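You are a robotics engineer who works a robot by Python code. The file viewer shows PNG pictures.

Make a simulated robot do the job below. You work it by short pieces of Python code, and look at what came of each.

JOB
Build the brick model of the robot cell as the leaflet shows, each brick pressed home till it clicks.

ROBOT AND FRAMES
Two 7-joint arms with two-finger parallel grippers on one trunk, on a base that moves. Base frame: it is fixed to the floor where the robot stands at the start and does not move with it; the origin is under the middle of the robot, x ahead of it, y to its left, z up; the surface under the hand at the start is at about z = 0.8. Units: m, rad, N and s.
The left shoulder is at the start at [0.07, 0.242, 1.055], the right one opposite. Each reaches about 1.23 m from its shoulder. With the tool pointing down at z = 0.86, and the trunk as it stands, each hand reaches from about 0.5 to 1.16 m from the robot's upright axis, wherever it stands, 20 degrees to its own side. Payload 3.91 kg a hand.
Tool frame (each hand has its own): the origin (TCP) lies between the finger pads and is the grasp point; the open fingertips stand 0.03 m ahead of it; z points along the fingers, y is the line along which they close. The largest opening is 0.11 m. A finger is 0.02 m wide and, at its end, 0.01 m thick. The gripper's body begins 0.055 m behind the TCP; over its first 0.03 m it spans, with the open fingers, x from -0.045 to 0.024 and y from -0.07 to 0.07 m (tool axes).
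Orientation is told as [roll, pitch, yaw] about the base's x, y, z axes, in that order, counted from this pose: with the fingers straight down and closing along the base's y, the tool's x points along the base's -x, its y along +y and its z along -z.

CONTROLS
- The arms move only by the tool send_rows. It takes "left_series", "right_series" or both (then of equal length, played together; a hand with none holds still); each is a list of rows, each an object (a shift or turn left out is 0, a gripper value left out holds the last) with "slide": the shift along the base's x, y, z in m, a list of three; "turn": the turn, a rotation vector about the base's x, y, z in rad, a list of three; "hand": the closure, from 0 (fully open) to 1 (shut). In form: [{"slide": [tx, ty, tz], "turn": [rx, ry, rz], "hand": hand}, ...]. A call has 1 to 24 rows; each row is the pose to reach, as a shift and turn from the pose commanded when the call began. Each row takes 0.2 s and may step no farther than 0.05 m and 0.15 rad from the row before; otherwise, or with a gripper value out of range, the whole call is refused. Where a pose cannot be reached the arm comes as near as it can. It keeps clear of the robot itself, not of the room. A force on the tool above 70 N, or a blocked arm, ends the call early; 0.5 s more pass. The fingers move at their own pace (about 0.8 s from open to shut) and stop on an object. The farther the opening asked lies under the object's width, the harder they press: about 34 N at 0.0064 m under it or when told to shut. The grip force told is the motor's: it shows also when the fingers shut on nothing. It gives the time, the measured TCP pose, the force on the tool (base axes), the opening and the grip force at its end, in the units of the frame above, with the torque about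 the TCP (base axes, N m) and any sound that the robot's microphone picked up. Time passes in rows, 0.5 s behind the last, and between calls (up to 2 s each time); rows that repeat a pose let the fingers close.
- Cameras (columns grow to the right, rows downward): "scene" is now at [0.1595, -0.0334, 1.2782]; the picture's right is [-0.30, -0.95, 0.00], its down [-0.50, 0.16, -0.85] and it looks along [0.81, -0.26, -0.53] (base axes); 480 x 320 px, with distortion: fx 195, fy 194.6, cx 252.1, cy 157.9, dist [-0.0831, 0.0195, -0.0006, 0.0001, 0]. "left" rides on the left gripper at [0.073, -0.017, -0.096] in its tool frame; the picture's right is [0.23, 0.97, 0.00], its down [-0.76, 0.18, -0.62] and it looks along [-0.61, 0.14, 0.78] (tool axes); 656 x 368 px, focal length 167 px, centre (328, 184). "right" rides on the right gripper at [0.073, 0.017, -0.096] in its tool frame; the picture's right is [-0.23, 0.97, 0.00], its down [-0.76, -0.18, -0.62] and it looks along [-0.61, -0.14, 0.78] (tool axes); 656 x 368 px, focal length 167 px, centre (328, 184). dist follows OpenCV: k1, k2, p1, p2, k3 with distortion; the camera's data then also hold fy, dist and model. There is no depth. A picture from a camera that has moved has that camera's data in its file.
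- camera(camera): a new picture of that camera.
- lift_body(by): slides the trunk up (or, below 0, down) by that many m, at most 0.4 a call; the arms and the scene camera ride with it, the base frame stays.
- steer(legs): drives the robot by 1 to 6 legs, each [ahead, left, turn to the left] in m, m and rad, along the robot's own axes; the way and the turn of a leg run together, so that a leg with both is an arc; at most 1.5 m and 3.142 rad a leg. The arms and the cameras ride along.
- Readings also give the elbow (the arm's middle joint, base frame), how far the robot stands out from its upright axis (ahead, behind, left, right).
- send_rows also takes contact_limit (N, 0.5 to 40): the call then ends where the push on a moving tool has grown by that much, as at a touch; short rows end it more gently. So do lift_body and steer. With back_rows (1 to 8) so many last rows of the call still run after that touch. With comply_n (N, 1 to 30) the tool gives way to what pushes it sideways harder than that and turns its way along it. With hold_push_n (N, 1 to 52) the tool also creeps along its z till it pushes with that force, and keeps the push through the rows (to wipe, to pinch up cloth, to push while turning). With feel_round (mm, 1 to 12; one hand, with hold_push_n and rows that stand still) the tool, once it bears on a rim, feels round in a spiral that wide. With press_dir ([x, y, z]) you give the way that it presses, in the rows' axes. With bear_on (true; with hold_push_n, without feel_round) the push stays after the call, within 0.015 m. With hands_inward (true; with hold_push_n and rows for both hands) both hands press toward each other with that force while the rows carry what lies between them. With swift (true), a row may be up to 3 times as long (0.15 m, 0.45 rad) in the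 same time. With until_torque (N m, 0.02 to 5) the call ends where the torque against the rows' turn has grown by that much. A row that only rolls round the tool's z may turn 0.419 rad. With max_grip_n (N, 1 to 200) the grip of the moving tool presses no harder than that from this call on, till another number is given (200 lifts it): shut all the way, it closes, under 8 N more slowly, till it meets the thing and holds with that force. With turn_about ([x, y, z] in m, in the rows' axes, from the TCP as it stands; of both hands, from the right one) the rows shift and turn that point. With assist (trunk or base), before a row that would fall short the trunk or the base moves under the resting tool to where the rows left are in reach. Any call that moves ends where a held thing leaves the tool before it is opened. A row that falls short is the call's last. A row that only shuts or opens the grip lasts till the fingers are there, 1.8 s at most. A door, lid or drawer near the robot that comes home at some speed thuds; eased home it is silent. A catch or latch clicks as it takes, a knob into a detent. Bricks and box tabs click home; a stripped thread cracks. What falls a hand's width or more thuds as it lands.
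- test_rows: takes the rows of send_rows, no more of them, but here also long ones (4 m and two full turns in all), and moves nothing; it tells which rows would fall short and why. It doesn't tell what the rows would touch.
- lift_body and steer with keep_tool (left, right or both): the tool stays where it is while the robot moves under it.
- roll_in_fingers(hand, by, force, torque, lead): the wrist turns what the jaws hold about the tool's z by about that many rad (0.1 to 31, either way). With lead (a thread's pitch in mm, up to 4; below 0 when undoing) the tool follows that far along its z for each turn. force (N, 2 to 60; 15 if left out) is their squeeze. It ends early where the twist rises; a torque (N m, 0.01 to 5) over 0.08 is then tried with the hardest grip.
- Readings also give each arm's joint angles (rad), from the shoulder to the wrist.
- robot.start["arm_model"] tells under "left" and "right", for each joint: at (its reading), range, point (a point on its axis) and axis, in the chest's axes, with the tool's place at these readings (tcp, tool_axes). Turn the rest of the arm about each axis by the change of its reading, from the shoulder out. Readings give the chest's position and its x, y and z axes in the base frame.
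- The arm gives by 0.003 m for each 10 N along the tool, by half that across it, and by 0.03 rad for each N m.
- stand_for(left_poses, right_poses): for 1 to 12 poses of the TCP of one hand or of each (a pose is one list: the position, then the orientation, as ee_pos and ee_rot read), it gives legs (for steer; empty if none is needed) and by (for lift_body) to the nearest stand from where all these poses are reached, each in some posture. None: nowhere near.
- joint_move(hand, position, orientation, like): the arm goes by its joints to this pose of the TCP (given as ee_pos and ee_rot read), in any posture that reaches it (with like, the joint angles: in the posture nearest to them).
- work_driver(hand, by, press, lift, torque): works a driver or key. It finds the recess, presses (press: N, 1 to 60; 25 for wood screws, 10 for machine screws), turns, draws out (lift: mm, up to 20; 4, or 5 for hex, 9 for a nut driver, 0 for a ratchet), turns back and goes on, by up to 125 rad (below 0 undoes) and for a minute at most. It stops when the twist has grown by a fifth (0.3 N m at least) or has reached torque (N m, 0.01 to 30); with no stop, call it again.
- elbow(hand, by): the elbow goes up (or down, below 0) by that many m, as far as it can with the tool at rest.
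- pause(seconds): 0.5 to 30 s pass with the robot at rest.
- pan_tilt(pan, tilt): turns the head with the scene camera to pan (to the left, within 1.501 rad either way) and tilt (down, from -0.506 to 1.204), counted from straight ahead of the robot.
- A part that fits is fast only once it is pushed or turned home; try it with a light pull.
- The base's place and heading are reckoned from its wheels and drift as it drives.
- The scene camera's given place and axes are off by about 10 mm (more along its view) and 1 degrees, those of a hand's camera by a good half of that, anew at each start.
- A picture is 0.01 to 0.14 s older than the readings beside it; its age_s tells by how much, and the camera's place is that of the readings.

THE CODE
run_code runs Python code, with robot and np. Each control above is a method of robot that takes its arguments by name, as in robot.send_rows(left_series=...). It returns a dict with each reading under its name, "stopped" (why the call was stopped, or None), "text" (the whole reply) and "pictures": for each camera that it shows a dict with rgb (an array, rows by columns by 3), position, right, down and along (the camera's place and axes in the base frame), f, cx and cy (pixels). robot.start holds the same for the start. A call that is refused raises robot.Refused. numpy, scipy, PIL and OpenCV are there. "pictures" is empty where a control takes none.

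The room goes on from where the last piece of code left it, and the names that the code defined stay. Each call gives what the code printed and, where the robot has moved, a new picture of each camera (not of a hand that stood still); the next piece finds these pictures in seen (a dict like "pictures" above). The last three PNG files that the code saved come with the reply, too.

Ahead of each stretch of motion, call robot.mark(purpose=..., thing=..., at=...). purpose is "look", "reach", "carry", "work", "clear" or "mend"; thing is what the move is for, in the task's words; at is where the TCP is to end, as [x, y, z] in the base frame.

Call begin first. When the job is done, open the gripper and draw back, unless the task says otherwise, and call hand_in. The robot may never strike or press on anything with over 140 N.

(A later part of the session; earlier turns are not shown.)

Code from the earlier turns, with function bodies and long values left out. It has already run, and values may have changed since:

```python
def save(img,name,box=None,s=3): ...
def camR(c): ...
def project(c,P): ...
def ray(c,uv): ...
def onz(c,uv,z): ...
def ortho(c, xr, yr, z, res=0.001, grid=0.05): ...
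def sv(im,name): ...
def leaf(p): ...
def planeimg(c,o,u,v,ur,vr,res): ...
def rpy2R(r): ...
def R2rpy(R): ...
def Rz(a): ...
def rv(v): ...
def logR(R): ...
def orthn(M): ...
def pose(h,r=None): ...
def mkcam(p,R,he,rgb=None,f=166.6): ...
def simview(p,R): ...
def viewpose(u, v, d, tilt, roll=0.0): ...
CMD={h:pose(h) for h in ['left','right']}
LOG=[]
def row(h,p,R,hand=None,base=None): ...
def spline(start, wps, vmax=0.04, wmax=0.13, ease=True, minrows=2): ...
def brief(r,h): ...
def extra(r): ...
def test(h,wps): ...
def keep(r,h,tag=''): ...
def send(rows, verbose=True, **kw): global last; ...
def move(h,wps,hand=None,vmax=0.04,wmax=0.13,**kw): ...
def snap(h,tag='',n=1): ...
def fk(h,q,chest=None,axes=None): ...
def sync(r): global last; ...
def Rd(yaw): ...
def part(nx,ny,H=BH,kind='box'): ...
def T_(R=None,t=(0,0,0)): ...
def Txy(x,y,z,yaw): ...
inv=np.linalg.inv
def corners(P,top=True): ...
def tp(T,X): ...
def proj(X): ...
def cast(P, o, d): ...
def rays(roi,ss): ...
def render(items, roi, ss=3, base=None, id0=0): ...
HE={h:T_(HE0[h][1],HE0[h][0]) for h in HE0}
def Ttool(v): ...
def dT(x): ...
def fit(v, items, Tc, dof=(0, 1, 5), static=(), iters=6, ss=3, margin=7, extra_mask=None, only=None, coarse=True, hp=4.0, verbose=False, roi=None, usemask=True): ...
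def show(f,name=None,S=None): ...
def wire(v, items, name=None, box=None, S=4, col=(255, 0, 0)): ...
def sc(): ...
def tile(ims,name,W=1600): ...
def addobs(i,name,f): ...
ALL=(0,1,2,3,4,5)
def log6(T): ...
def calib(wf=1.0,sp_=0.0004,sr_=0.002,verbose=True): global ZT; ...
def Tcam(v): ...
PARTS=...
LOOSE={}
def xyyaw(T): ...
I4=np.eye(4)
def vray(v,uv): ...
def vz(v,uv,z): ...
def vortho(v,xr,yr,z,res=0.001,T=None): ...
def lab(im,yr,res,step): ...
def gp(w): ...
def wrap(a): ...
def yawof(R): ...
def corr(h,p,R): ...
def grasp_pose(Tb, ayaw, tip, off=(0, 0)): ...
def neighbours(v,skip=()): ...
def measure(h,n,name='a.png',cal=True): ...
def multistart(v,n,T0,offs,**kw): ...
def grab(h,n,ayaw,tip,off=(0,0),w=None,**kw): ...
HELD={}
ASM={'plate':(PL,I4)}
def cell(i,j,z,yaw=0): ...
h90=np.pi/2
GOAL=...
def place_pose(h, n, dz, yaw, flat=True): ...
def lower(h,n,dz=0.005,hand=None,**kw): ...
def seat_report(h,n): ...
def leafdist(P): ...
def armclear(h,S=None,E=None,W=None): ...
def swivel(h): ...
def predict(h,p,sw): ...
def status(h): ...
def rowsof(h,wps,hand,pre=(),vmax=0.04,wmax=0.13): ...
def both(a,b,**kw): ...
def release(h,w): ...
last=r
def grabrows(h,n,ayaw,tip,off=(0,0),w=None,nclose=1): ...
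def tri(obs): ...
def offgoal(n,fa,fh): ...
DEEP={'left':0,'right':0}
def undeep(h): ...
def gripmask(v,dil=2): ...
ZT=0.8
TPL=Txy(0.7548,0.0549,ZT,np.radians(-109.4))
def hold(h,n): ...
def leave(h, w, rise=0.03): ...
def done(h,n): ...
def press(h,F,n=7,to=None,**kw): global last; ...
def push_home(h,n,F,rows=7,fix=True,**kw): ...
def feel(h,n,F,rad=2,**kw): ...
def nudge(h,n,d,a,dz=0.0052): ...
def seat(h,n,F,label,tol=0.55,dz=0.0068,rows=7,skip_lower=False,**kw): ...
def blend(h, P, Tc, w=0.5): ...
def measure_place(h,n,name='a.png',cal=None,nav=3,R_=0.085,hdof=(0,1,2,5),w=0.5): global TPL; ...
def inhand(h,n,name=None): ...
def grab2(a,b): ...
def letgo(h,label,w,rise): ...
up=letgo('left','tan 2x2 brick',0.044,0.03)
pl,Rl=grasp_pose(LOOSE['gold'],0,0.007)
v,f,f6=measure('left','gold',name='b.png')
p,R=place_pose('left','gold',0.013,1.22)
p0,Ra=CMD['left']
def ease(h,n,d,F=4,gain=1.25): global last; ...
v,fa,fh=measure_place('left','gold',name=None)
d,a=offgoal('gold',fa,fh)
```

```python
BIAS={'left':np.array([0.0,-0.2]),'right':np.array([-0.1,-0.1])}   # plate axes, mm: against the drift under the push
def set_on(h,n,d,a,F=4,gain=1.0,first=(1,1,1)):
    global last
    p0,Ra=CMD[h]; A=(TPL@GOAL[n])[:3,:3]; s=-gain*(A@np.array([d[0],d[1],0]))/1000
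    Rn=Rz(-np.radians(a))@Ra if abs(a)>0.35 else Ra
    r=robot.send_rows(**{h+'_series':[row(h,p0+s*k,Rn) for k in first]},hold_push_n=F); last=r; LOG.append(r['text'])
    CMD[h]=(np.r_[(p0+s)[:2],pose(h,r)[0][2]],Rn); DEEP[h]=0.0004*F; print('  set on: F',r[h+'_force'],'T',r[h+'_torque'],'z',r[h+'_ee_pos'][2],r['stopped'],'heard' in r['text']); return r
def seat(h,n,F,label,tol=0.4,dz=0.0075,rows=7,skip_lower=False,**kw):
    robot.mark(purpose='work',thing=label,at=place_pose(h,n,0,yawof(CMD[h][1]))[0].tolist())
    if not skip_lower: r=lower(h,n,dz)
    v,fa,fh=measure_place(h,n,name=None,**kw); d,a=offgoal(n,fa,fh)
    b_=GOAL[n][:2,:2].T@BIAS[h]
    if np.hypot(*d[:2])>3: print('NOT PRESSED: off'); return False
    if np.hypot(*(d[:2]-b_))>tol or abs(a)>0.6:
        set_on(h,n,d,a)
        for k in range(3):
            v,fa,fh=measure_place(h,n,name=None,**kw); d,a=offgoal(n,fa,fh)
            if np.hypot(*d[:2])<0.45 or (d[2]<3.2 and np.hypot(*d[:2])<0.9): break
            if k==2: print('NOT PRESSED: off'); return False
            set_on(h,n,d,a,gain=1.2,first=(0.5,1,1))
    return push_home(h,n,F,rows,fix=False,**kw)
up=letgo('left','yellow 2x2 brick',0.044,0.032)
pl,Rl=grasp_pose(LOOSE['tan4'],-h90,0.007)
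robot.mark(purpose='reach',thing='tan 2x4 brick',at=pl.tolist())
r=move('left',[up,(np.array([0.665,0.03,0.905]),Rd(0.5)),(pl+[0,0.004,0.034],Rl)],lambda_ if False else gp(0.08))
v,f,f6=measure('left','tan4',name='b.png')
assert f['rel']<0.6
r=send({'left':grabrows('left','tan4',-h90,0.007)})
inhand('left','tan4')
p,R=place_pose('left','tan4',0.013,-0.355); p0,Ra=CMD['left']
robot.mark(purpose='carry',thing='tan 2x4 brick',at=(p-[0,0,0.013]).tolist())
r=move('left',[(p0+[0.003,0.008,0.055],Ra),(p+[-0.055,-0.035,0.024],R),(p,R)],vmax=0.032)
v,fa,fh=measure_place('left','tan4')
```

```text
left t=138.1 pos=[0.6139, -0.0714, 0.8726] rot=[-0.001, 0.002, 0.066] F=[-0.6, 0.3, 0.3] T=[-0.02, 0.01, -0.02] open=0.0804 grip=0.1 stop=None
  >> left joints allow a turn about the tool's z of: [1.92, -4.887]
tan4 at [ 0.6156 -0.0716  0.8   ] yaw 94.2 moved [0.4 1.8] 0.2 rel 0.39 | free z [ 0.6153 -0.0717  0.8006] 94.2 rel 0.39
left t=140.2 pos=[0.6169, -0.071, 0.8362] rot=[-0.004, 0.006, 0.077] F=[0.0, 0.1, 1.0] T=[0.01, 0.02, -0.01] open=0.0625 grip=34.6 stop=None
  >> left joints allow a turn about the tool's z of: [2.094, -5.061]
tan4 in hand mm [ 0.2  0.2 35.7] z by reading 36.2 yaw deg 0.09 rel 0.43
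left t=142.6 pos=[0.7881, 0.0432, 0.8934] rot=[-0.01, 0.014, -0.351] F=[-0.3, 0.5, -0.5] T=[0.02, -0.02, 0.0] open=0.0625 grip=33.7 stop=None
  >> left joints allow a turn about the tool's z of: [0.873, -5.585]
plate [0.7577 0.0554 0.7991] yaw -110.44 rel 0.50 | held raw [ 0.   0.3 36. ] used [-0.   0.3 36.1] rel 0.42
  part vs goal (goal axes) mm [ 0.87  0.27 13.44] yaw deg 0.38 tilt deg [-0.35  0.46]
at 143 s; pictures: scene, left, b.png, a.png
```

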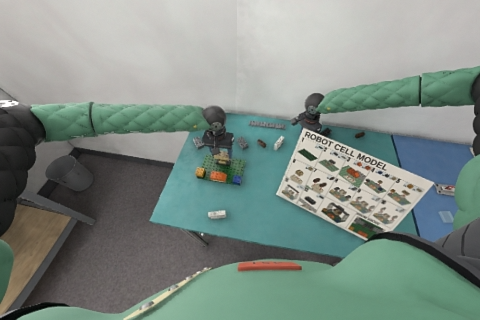

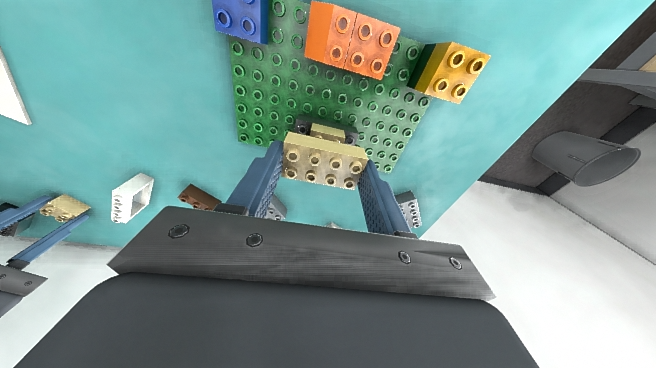

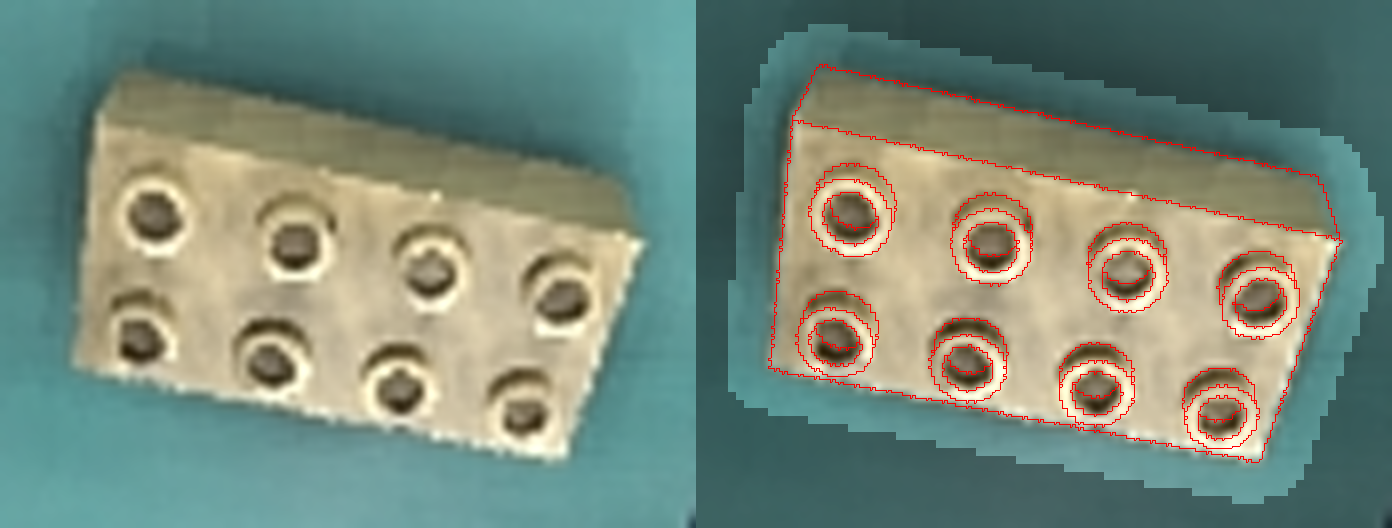

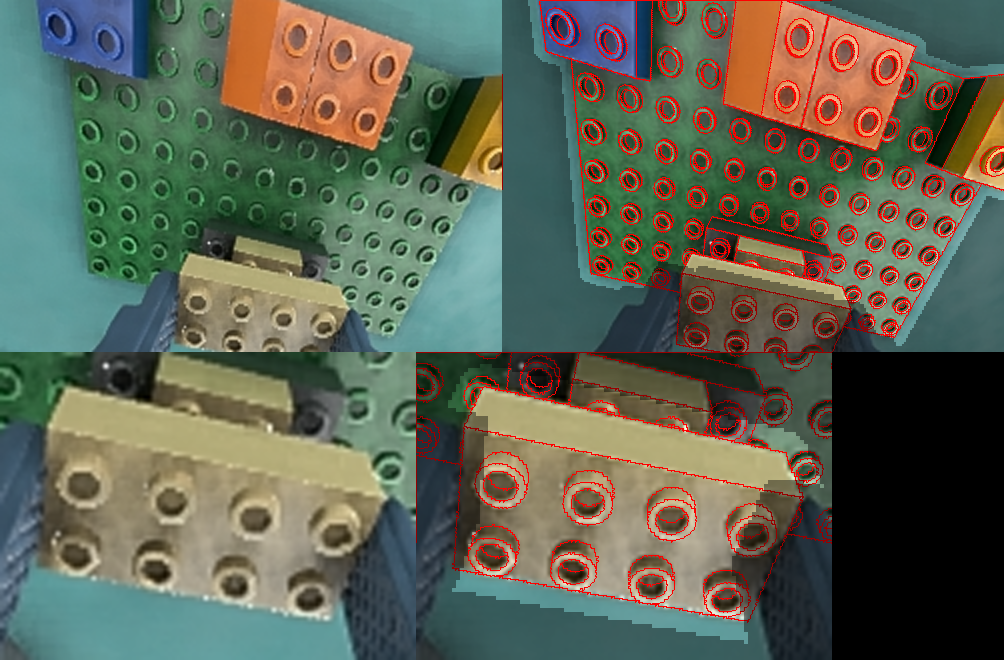

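```python
def measure_place(h,n,name='a.png',cal=None,nav=3,R_=0.10,hdof=(0,1,2,5),w=0.5):
    global TPL
    v=snap(h,'place_'+n,nav); Ti=inv(Tcam(v)); items=list(ASM.values())
    Th=inv(HE[h])@HELD[h]; T0=Txy(TPL[0,3],TPL[1,3],ZT,xyyaw(TPL)[2])
    c_=(T0@GOAL[n])[:3,3]; q=proj(tp(Ti,[c_+[a,b,dz] for a in(-R_,R_) for b in(-R_,R_) for dz in (0,ZT-c_[2])]))
    qa=np.vstack([proj(tp(Ti@T0@T,corners(P))) for P,T in items])
    roi=(int(max(1,q[:,0].min(),qa[:,0].min()-6)),int(max(1,q[:,1].min(),qa[:,1].min()-6)),int(min(655,q[:,0].max(),qa[:,0].max()+6)),int(min(235,q[:,1].max(),qa[:,1].max()+6)))
    nb=neighbours(v,[n]); st=[(PARTS[n],Th)]+nb
    fa=fit(v,items,Ti@T0,dof=(0,1,2,5),static=st,roi=roi,iters=2,ss=2)
    fa=fit(v,items,fa['T'],dof=ALL,static=st,roi=roi,iters=6,ss=2,coarse=False)
    fh=fit(v,[(PARTS[n],I4)],Th,dof=hdof,static=[(P,fa['T']@T) for P,T in items],iters=8)
    raw=(HE[h]@fh['T'])[:3,3]; fh['T']=blend(h,PARTS[n],fh['T'],w)
    Tn=Tcam(v)@fa['T']; Hn=HE[h]@fh['T']
    print('plate',Tn[:3,3].round(4),'yaw %.2f'%np.degrees(xyyaw(Tn)[2]),'tilt mrad',(Tn[:2,2]*1000).round(1),'rel %.2f'%fa['rel'],'| held raw',(raw*1000).round(1),'used',(Hn[:3,3]*1000).round(1),'rel %.2f'%fh['rel'])
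    TPL=Tn; HELD[h]=Hn
    d=inv(fa['T']@GOAL[n])@fh['T']; a=np.arctan2(d[1,0],d[0,0]); a=(a+np.pi/4)%(np.pi/2)-np.pi/4
    print('  part vs goal (goal axes) mm',(d[:3,3]*1000).round(2),'yaw deg %.2f'%np.degrees(a),'tilt deg',np.degrees(d[:2,2]).round(2))
    if name: tile([show(fa,S=max(1,min(3,700//fa['img'].shape[1]))),show(fh,S=4 if fh['img'].shape[1]<150 else 2)],name)
    return v,fa,fh
def done(h,n):
    global TPL
    ASM[n]=(PARTS[n],GOAL[n]); HELD[h]=None; TPL=Txy(TPL[0,3],TPL[1,3],ZT,xyyaw(TPL)[2])
v,fa,fh=measure_place('left','tan4',name=None)
seat('left','tan4',28,'tan 2x4 brick')
```

```text
plate [0.7577 0.0554 0.7991] yaw -110.45 tilt mrad [0.7 0.6] rel 0.48 | held raw [ 0.   0.3 36. ] used [-0.   0.3 36.1] rel 0.42
  part vs goal (goal axes) mm [ 0.89  0.24 13.47] yaw deg 0.38 tilt deg [-0.3   0.43]
left t=143.3 pos=[0.7879, 0.0433, 0.8884] rot=[-0.006, 0.006, -0.36] F=[-0.4, 1.4, -0.4] T=[0.02, 0.0, 0.03] open=0.0625 grip=34.0 stop=None
  >> left joints allow a turn about the tool's z of: [0.873, -5.585]
plate [0.7583 0.0551 0.7997] yaw -110.48 tilt mrad [ 1.  -0.9] rel 0.46 | held raw [ 0.1  0.3 35.9] used [ 0.   0.3 36.1] rel 0.39
  part vs goal (goal axes) mm [ 0.6  -0.4   7.86] yaw deg -0.12 tilt deg [-0.14 -0.07]
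  set on: F [1.0, -0.1, -0.6] T [0.01, -0.04, 0.0] z 0.8837 None False
plate [0.7577 0.0543 0.799 ] yaw -110.46 tilt mrad [ 0.3 -0.3] rel 0.47 | held raw [ 0.1  0.3 35.9] used [ 0.   0.3 36.1] rel 0.40
  part vs goal (goal axes) mm [0.01 0.23 3.81] yaw deg -0.04 tilt deg [-0.13 -0.02]
left t=145.8 pos=[0.7864, 0.0432, 0.8792] rot=[-0.002, 0.004, -0.358] F=[-3.1, 1.7, 29.2] T=[0.16, 0.01, 0.06] open=0.0625 grip=34.0 stop=None
  >> heard: click
plate [0.7561 0.0548 0.7985] yaw -110.48 tilt mrad [ 1.7 -0.2] rel 0.46 | held raw [ 0.   0.3 36. ] used [-0.   0.3 36.1] rel 0.40
  part vs goal (goal axes) mm [ 0.03  0.27 -0.14] yaw deg 0.06 tilt deg [ 0.14 -0.21]
SEATED
at 146 s; pictures: scene, left, a.png
```

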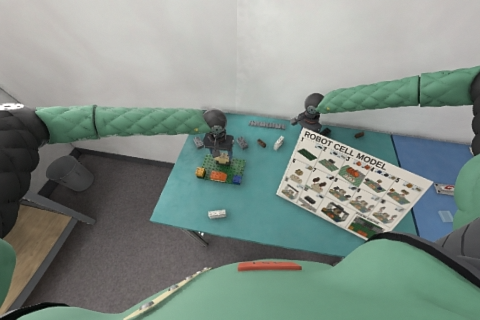

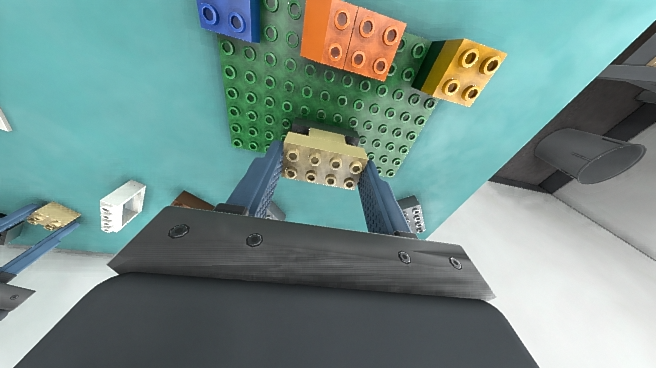

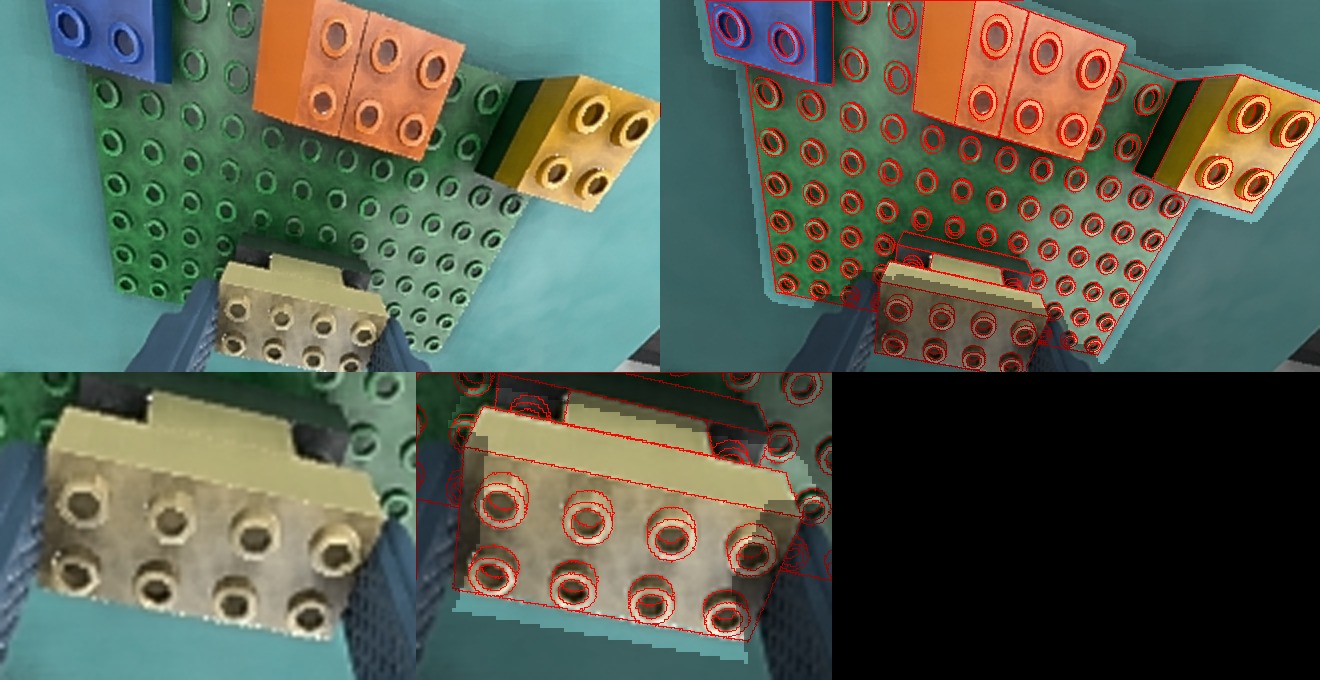

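```python
up=letgo('left','tan 2x4 brick',0.078,0.032)
pl,Rl=grasp_pose(LOOSE['grayB'],0,0.007)
a=rowsof('left',[up,(np.array([0.85,0.16,0.93]),Rd(0.0)),(np.array([0.925,0.245,0.915]),Rl)],lambda s:gp(0.078) if s<1.3 else gp(0.048))
p,R=place_pose('right','tanB',0.013,-1.92); p0,Ra=CMD['right']
b=rowsof('right',[(p0+[0.002,0.005,0.06],Ra),(np.array([0.855,-0.24,0.945]),Rd(-1.5)),(p+[0.012,-0.05,0.03],R),(p,R)],None,pre=hold('right',1))
robot.mark(purpose='carry',thing='second tan 2x2 brick',at=(p-[0,0,0.013]).tolist())
r=both(a,b); status('right')
v,fa,fh=measure_place('right','tanB')
```

```text
left t=151.5 pos=[0.9242, 0.245, 0.9167] rot=[-0.008, 0.008, 0.325] F=[-0.3, 0.3, 0.3] T=[0.01, 0.0, 0.01] open=0.0484 grip=0.0 stop=None
right t=151.5 pos=[0.787, 0.0473, 0.918] rot=[0.011, -0.001, -1.941] F=[-0.6, 1.6, -1.2] T=[0.03, 0.01, 0.02] open=0.0305 grip=33.6 stop=None
  >> left joints allow a turn about the tool's z of: [1.047, -4.887] | right joints allow a turn about the tool's z of: [2.793, -3.316]
   right q [1.408, 0.461, -1.906, 1.902, -1.876, 1.244, 0.323] elbow [0.7095, -0.4209, 1.285] swivel 8 leaflet clearance 0.092
plate [0.7585 0.055  0.8   ] yaw -110.66 tilt mrad [ 2.9 -3.5] rel 0.54 | held raw [ 1.3  0.8 35.1] used [ 0.1  0.5 36.9] rel 0.54
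  part vs goal (goal axes) mm [-3.03 -2.04 17.16] yaw deg 1.09 tilt deg [-0.19 -0.8 ]
at 151 s; pictures: scene, right, left, a.png
```

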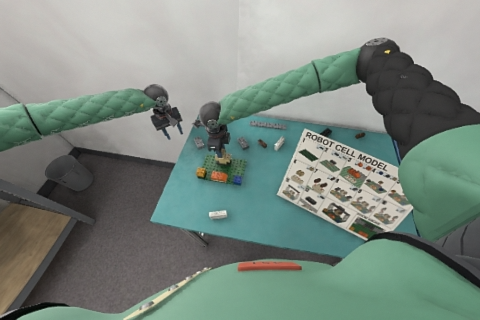

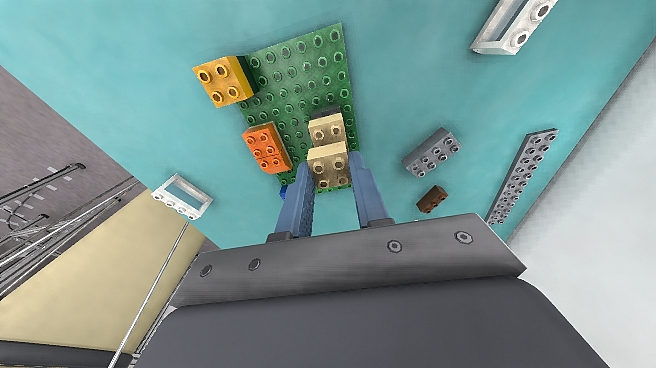

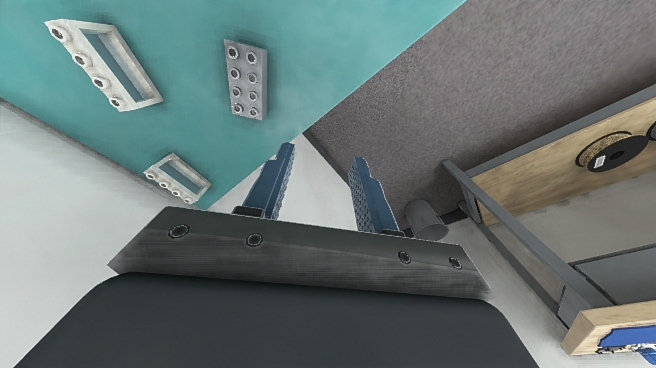

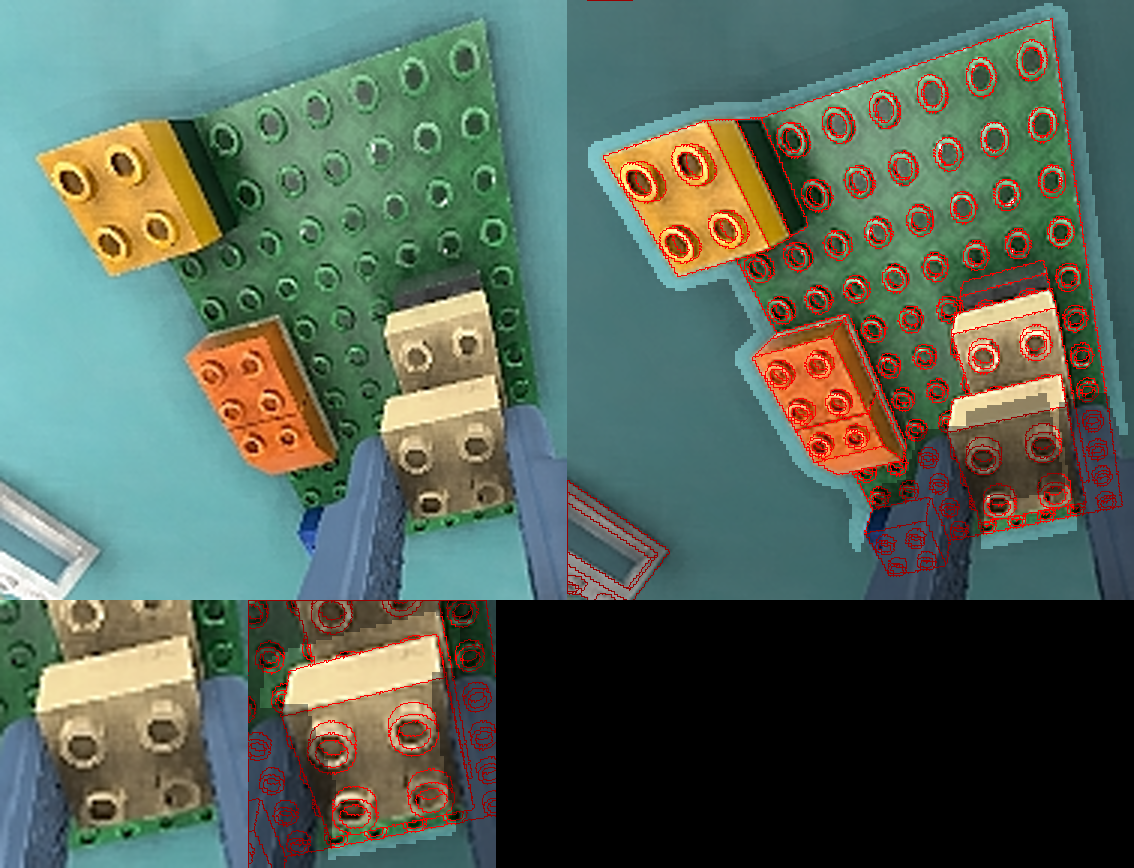

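```python
st=[(P,fa['T']@T) for P,T in ASM.values()]; outs=[]
Rn=orthn(np.round(HELD['right'][:3,:3]))
for x0,z0 in[(-0.0005,0.039),(0.0005,0.037),(0.0013,0.035)]:
    f=fit(v,[(PARTS['tanB'],I4)],inv(HE['right'])@T_(Rn,(x0,-0.00005,z0)),dof=(0,1,2,5),static=st,iters=12,coarse=False)
    T=HE['right']@f['T']; print((T[:3,3]*1000).round(2),np.degrees(logR(Rn.T@T[:3,:3])).round(2),f['rel']); outs.append(show(f,S=7))
f=fit(v,[(PARTS['tanB'],I4)],inv(HE['right'])@T_(Rn,(0,-0.00005,0.038)),dof=ALL,static=st,iters=15,coarse=False)
T=HE['right']@f['T']; print((T[:3,3]*1000).round(2),np.degrees(logR(Rn.T@T[:3,:3])).round(2),f['rel']); outs.append(show(f,S=7))
tile(outs,'a.png',1900)
```

```text
[-0.79 -0.12 39.62] [-0.    0.   -0.07] 0.4642096832957256
[-5.100e-01  1.000e-02  3.909e+01] [0.   0.   0.01] 0.4660447927705448
[ 0.52  0.47 36.98] [-0.    0.    0.83] 0.5136016699608722
[-0.47  0.28 38.78] [-0.56 -0.67  0.29] 0.4625627116587883
at 151 s; pictures: a.png
```

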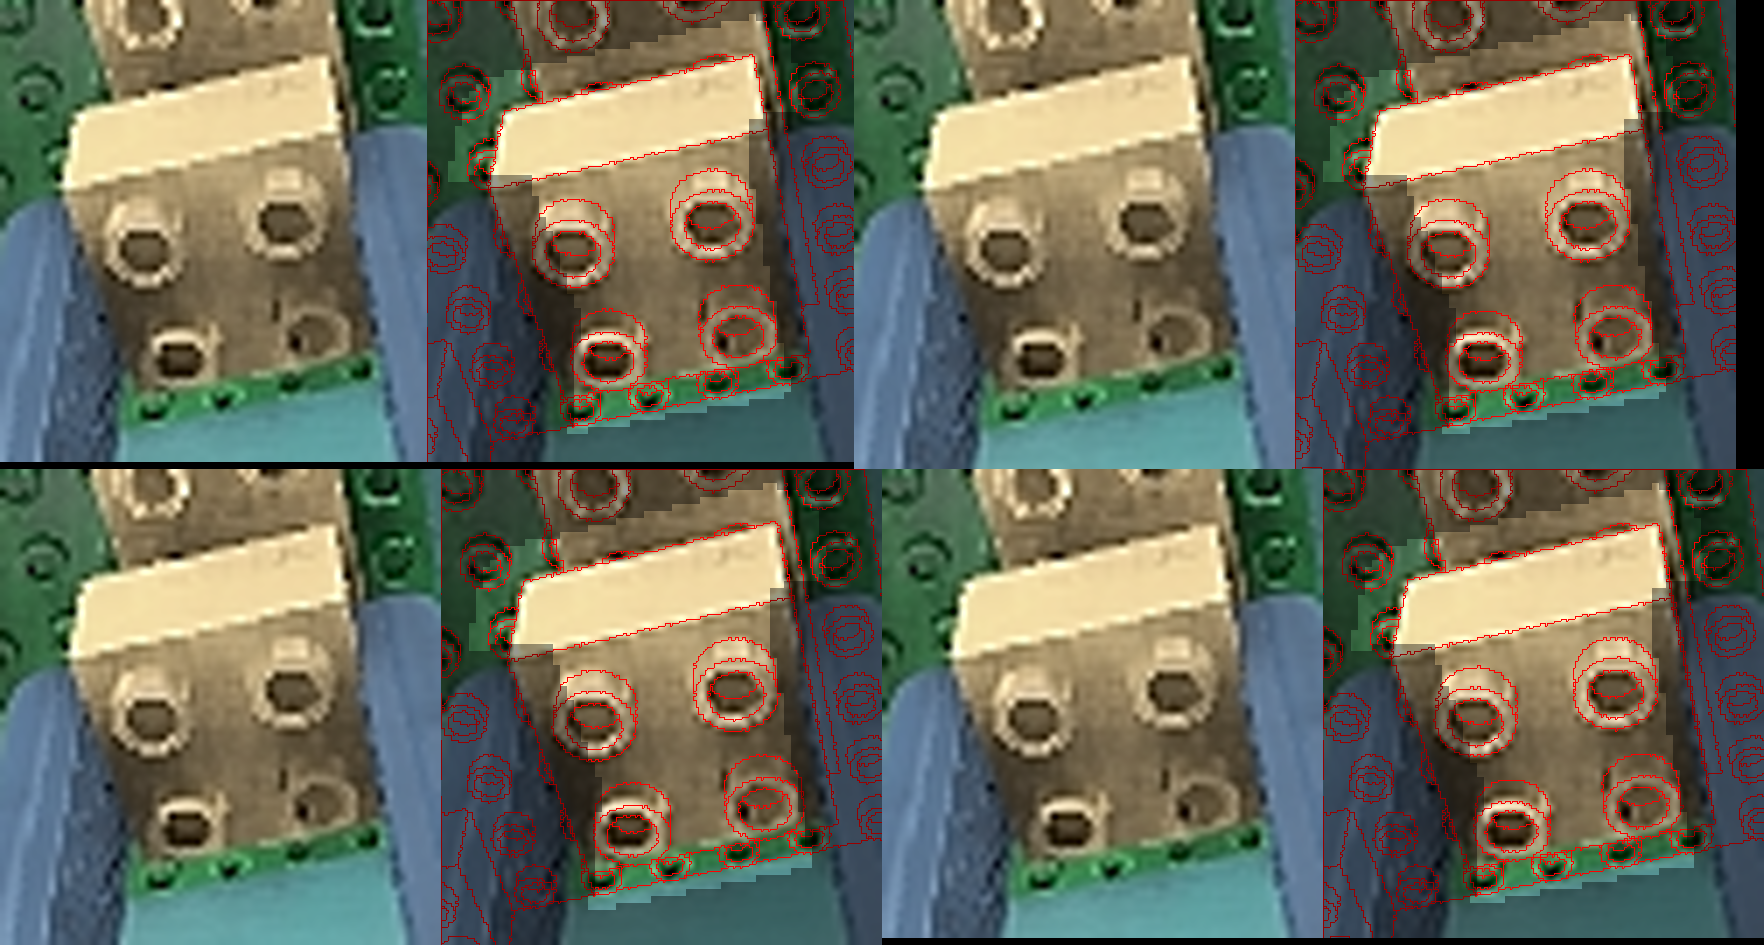

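```python
import inspect
def measure_place(h,n,name='a.png',cal=None,nav=3,R_=0.10,hdof=(0,1,2,5),w=0.5):
    global TPL
    v=snap(h,'place_'+n,nav); Ti=inv(Tcam(v)); items=list(ASM.values())
    Th=inv(HE[h])@HELD[h]; T0=Txy(TPL[0,3],TPL[1,3],ZT,xyyaw(TPL)[2])
    c_=(T0@GOAL[n])[:3,3]; q=proj(tp(Ti,[c_+[a,b,dz] for a in(-R_,R_) for b in(-R_,R_) for dz in (0,ZT-c_[2])]))
    qa=np.vstack([proj(tp(Ti@T0@T,corners(P))) for P,T in items])
    roi=(int(max(1,q[:,0].min(),qa[:,0].min()-6)),int(max(1,q[:,1].min(),qa[:,1].min()-6)),int(min(655,q[:,0].max(),qa[:,0].max()+6)),int(min(235,q[:,1].max(),qa[:,1].max()+6)))
    nb=neighbours(v,[n]); st=[(PARTS[n],Th)]+nb
    fa=fit(v,items,Ti@T0,dof=(0,1,2,5),static=st,roi=roi,iters=2,ss=2)
    fa=fit(v,items,fa['T'],dof=ALL,static=st,roi=roi,iters=6,ss=2,coarse=False)
    fs=[fit(v,[(PARTS[n],I4)],Th,dof=hdof,static=[(P,fa['T']@T) for P,T in items],iters=10,coarse=c) for c in(False,True)]
    fh=fs[0] if fs[0]['rel']<fs[1]['rel']+0.01 else fs[1]
    raw=(HE[h]@fh['T'])[:3,3]; fh['T']=blend(h,PARTS[n],fh['T'],w)
    Tn=Tcam(v)@fa['T']; Hn=HE[h]@fh['T']
    print('plate',Tn[:3,3].round(4),'yaw %.2f'%np.degrees(xyyaw(Tn)[2]),'tilt mrad',(Tn[:2,2]*1000).round(1),'rel %.2f'%fa['rel'],'| held raw',(raw*1000).round(1),'used',(Hn[:3,3]*1000).round(1),'rel %.2f'%fh['rel'])
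    TPL=Tn; HELD[h]=Hn
    d=inv(fa['T']@GOAL[n])@fh['T']; a=np.arctan2(d[1,0],d[0,0]); a=(a+np.pi/4)%(np.pi/2)-np.pi/4
    print('  part vs goal (goal axes) mm',(d[:3,3]*1000).round(2),'yaw deg %.2f'%np.degrees(a),'tilt deg',np.degrees(d[:2,2]).round(2))
    if name: tile([show(fa,S=max(1,min(3,700//fa['img'].shape[1]))),show(fh,S=4 if fh['img'].shape[1]<150 else 2)],name)
    return v,fa,fh
HELD['right']=T_(Rn,(-0.0005,-0.00005,0.039))
seat('right','tanB',27,'second tan 2x2 brick')
```

```text
right t=152.2 pos=[0.7881, 0.0424, 0.9093] rot=[-0.009, 0.003, -1.932] F=[0.3, -0.2, 0.4] T=[-0.01, 0.01, -0.01] open=0.0305 grip=33.9 stop=None
  >> right joints allow a turn about the tool's z of: [2.793, -3.316]
plate [0.7571 0.0546 0.7991] yaw -110.56 tilt mrad [ 3.1 -1.1] rel 0.51 | held raw [-0.5 -0.  39.2] used [-0.4  0.  38.9] rel 0.48
  part vs goal (goal axes) mm [0.81 0.71 7.38] yaw deg -0.21 tilt deg [0.18 0.33]
  set on: F [-0.1, 0.1, 2.4] T [-0.05, -0.02, 0.02] z 0.9069 None False
plate [0.7577 0.0544 0.7996] yaw -110.59 tilt mrad [ 2.  -1.3] rel 0.52 | held raw [-0.6 -0.  39.4] used [-0.4 -0.  39. ] rel 0.47
  part vs goal (goal axes) mm [-0.74  0.14  4.33] yaw deg -0.06 tilt deg [0.14 0.38]
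  set on: F [0.0, 1.1, 2.8] T [-0.02, 0.02, -0.01] z 0.9068 None False
plate [0.7577 0.0544 0.7997] yaw -110.49 tilt mrad [ 1.6 -1.9] rel 0.52 | held raw [-0.7 -0.1 39.5] used [-0.5 -0.1 39.1] rel 0.49
  part vs goal (goal axes) mm [-0.37  0.11  4.13] yaw deg -0.16 tilt deg [0.22 0.33]
right t=155.7 pos=[0.7882, 0.0429, 0.9031] rot=[-0.003, 0.001, -1.933] F=[-0.4, -1.3, 26.3] T=[-0.14, 0.0, -0.05] open=0.0305 grip=34.4 stop=None
  >> heard: click
plate [0.7579 0.0541 0.8   ] yaw -110.59 tilt mrad [ 3.6 -0.6] rel 0.53 | held raw [-0.7 -0.1 39.5] used [-0.4 -0.  39.1] rel 0.53
  part vs goal (goal axes) mm [ 0.2  -0.11  0.09] yaw deg -0.20 tilt deg [ 0.1  -0.03]
SEATED
at 156 s; pictures: scene, right, a.png
```

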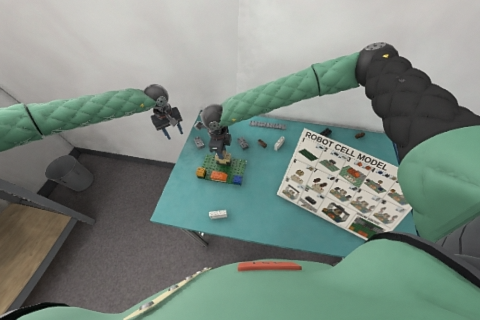

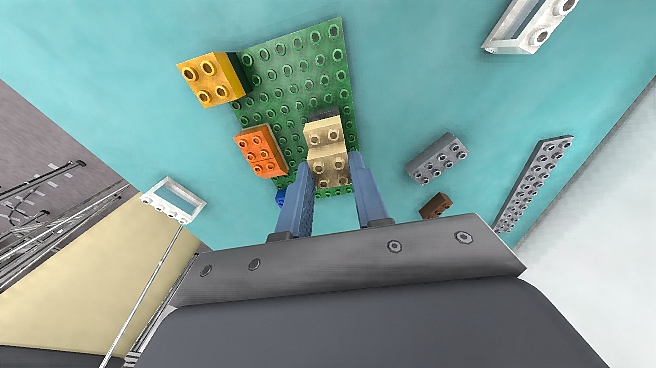

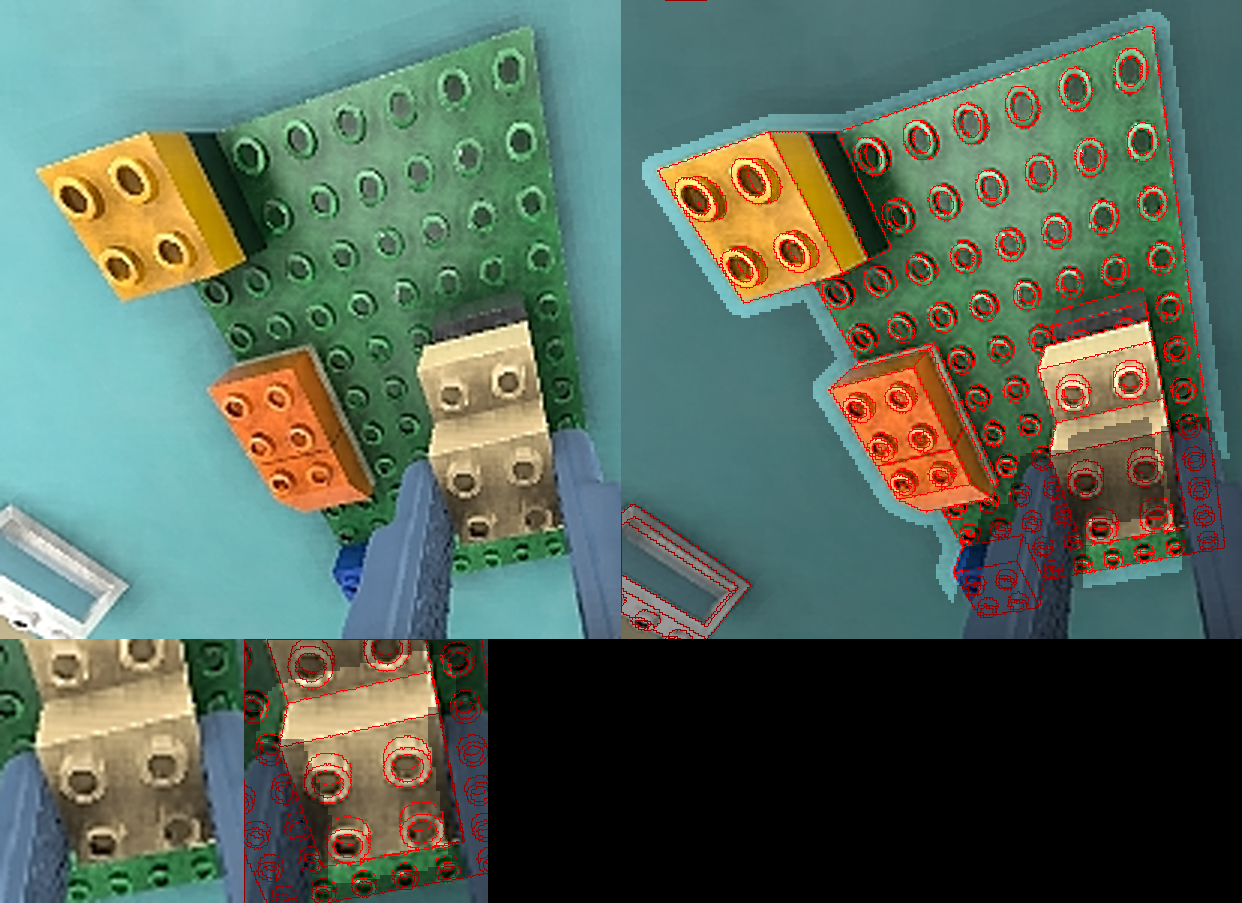

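```python
up=letgo('right','second tan 2x2 brick',0.044,0.03)
pr,Rr=grasp_pose(LOOSE['brownA'],-h90,0.007,(0,0.0038))
robot.mark(purpose='reach',thing='brown 1x3 brick',at=pr.tolist())
r=move('right',[up,(np.array([0.83,-0.07,0.935]),Rd(-1.35)),(pr+[0,0.004,0.065],Rr),(pr+[0,0,0.036],Rr)],gp(0.062),vmax=0.035); status('right')
v,f,f6=measure('right','brownA',name='b.png')
f=fit(v,[(PARTS['winB'],I4)],inv(Tcam(v))@LOOSE['winB'],static=neighbours(v,['winB'])); print(xyyaw(Tcam(v)@f['T']),xyyaw(LOOSE['winB']),f['rel'])
```

```text
right t=160.0 pos=[0.8592, -0.1459, 0.8733] rot=[0.003, 0.0, -0.975] F=[-0.3, 0.4, 0.2] T=[0.02, 0.01, 0.03] open=0.0624 grip=0.0 stop=None
  >> right joints allow a turn about the tool's z of: [4.014, -1.92]
   right q [1.447, 0.709, -2.019, 1.806, -1.822, 1.077, -0.979] elbow [0.6467, -0.5372, 1.3109] swivel 17 leaflet clearance 0.055
brownA at [ 0.8625 -0.1499  0.8   ] yaw 33.9 moved [2.  0.8] -0.3 rel 0.42 | free z [ 0.8629 -0.1508  0.7981] 33.9 rel 0.39
[ 0.84006985 -0.2295296  -0.80697439] [ 0.83972855 -0.22827776 -0.80994488] 0.34322930818257097
at 160 s; pictures: scene, right, b.png
```

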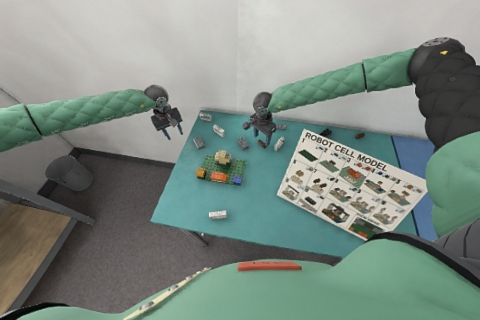

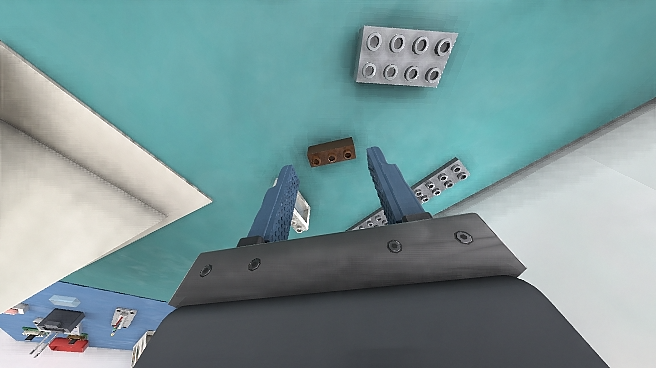

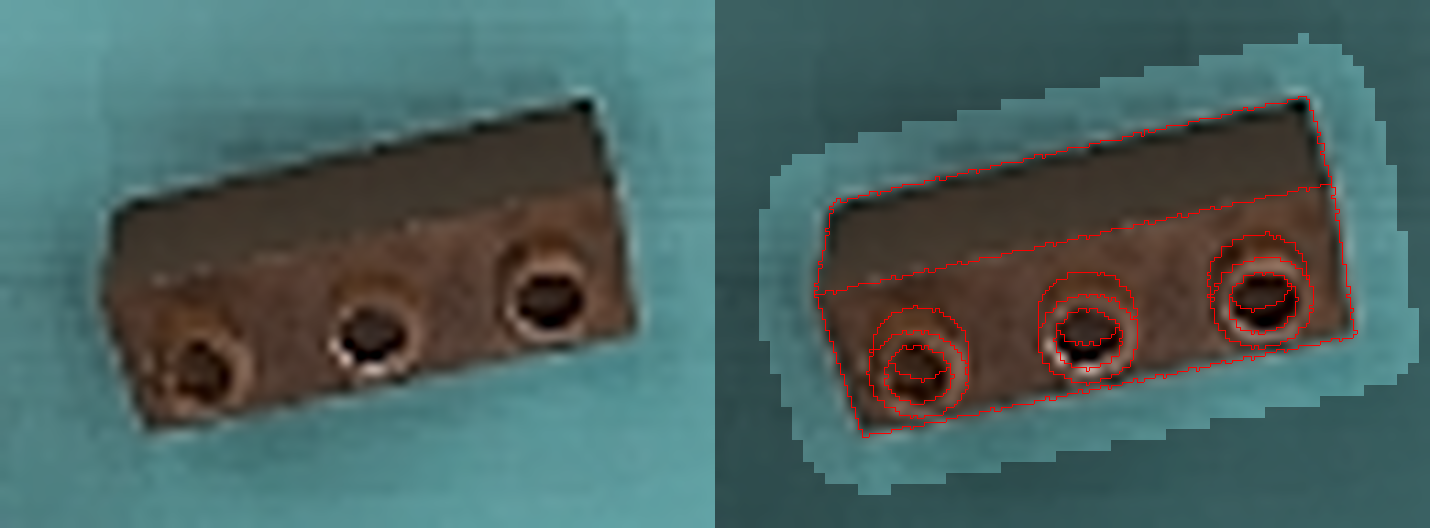

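```python
LOOSE['brownA']=Txy(0.8627,-0.1504,ZT,np.radians(33.9))
r=send({'right':grabrows('right','brownA',-h90,0.0065,(0,0.004))}); status('right')
inhand('right','brownA','b.png')
p,R=place_pose('right','brownA',0.013,-1.92); ei=TPL[:3,0].copy(); pg=p-[0,0,0.013]; p=p-0.006*ei; p0,Ra=CMD['right']
robot.mark(purpose='carry',thing='brown 1x3 brick',at=pg.tolist())
r=move('right',[(p0+[0,0.005,0.06],Ra),(np.array([0.82,-0.03,0.95]),Rd(-1.6)),(p-0.003*ei+[0,0,0.032],R),(p,R)],vmax=0.035)
v,fa,fh=measure_place('right','brownA')
```

```text
right t=162.6 pos=[0.8593, -0.1473, 0.8361] rot=[0.007, -0.001, -0.983] F=[0.3, 0.2, 1.0] T=[-0.01, 0.0, -0.02] open=0.0465 grip=34.0 stop=None
  >> right joints allow a turn about the tool's z of: [4.189, -1.92]
   right q [1.396, 0.689, -2.025, 1.761, -1.859, 1.044, -0.972] elbow [0.6476, -0.5305, 1.2904] swivel 17 leaflet clearance 0.036
brownA in hand mm [-4.4 -0.1 36.6] z by reading 36.9 yaw deg -0.06 rel 0.37
right t=165.5 pos=[0.7909, 0.0801, 0.913] rot=[0.012, 0.0, -1.934] F=[0.2, -0.7, 0.1] T=[0.03, 0.01, 0.02] open=0.0465 grip=33.7 stop=None
  >> right joints allow a turn about the tool's z of: [2.793, -3.316]
plate [0.7573 0.0543 0.7995] yaw -110.51 tilt mrad [ 4.2 -2.2] rel 0.51 | held raw [-5.8 -0.3 38.5] used [-5.3 -0.2 37.7] rel 0.36
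  part vs goal (goal axes) mm [-1.72  6.78 11.89] yaw deg -0.10 tilt deg [-0.55 -0.02]
at 165 s; pictures: scene, right, b.png, a.png
```

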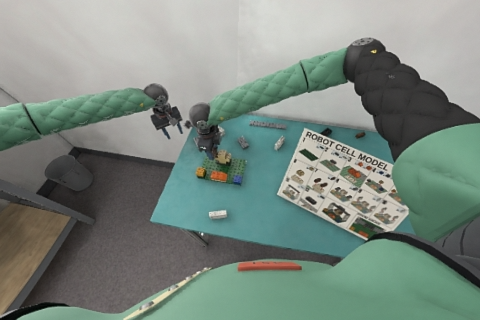

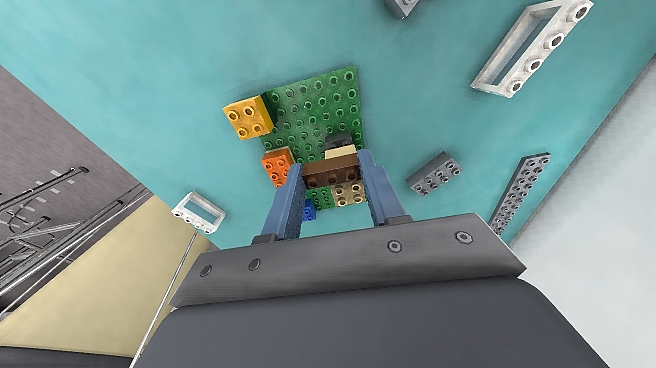

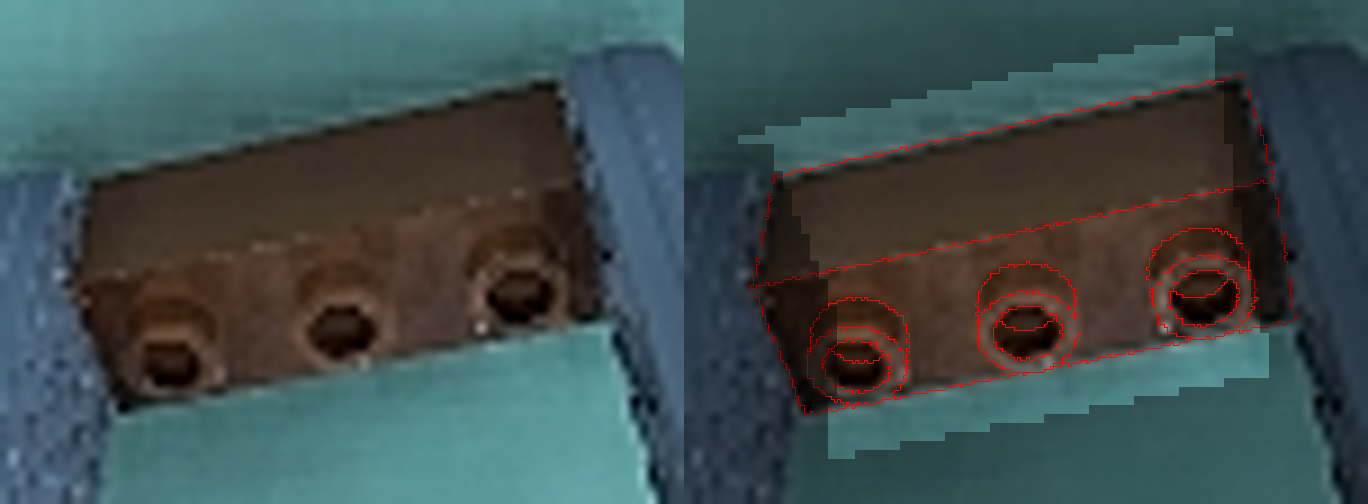

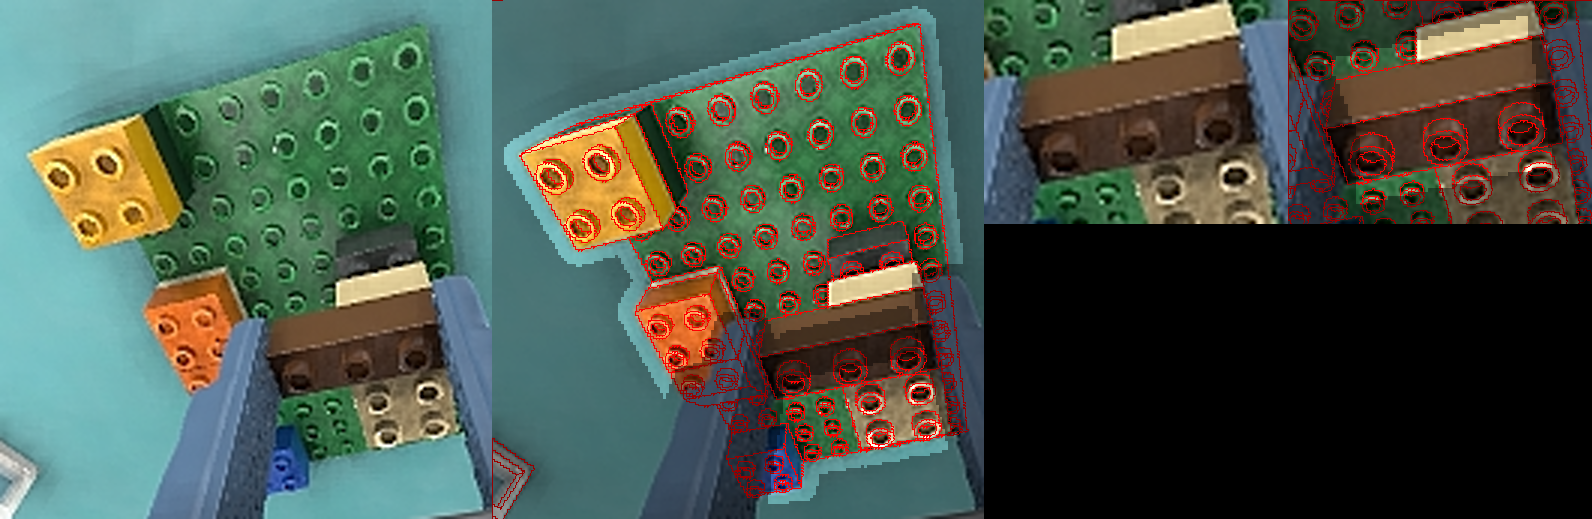

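```python
HELD['right']=HE['right']@blend('right',PARTS['brownA'],fh['T'],0.6)
seat('right','brownA',13,'brown 1x3 brick',w=0.8)
```

```text
right t=166.9 pos=[0.7899, 0.0715, 0.9082] rot=[0.004, -0.001, -1.933] F=[1.0, -0.7, -0.6] T=[-0.02, -0.01, 0.02] open=0.0465 grip=34.2 stop=None
  >> right joints allow a turn about the tool's z of: [2.793, -3.316]
plate [0.7572 0.054  0.7997] yaw -110.48 tilt mrad [ 0.6 -4.6] rel 0.53 | held raw [-4.9 -0.2 37.2] used [-4.7 -0.2 37. ] rel 0.45
  part vs goal (goal axes) mm [ 0.31 -0.58  7.46] yaw deg -0.07 tilt deg [0.05 0.23]
  set on: F [0.1, -1.0, -0.5] T [0.01, 0.03, -0.01] z 0.9043 None False
plate [0.7574 0.0544 0.7993] yaw -110.48 tilt mrad [ 2.8 -3.6] rel 0.52 | held raw [-4.5 -0.2 36.8] used [-4.5 -0.2 36.9] rel 0.40
  part vs goal (goal axes) mm [-0.2   0.52  4.19] yaw deg 0.09 tilt deg [-0.05  0.14]
  set on: F [0.3, 1.2, 5.3] T [0.01, 0.04, -0.03] z 0.9021 None False
plate [0.7569 0.0542 0.7984] yaw -110.43 tilt mrad [ 2.5 -0.7] rel 0.51 | held raw [-4.6 -0.2 36.9] used [-4.6 -0.2 36.9] rel 0.37
  part vs goal (goal axes) mm [-0.12 -0.01  2.87] yaw deg 0.12 tilt deg [ 0.02 -0.01]
right t=170.2 pos=[0.7896, 0.0726, 0.9021] rot=[0.004, -0.001, -1.933] F=[-0.7, 0.8, 13.6] T=[-0.08, 0.06, 0.02] open=0.0465 grip=33.6 stop=None
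  >> 
plate [0.757  0.0542 0.7984] yaw -110.44 tilt mrad [ 2.  -1.6] rel 0.51 | held raw [-4.6 -0.2 36.9] used [-4.6 -0.1 36.9] rel 0.35
  part vs goal (goal axes) mm [-0.06  0.    2.84] yaw deg 0.16 tilt deg [0.04 0.04]
NOT HOME
at 170 s; pictures: scene, right, a.png
```

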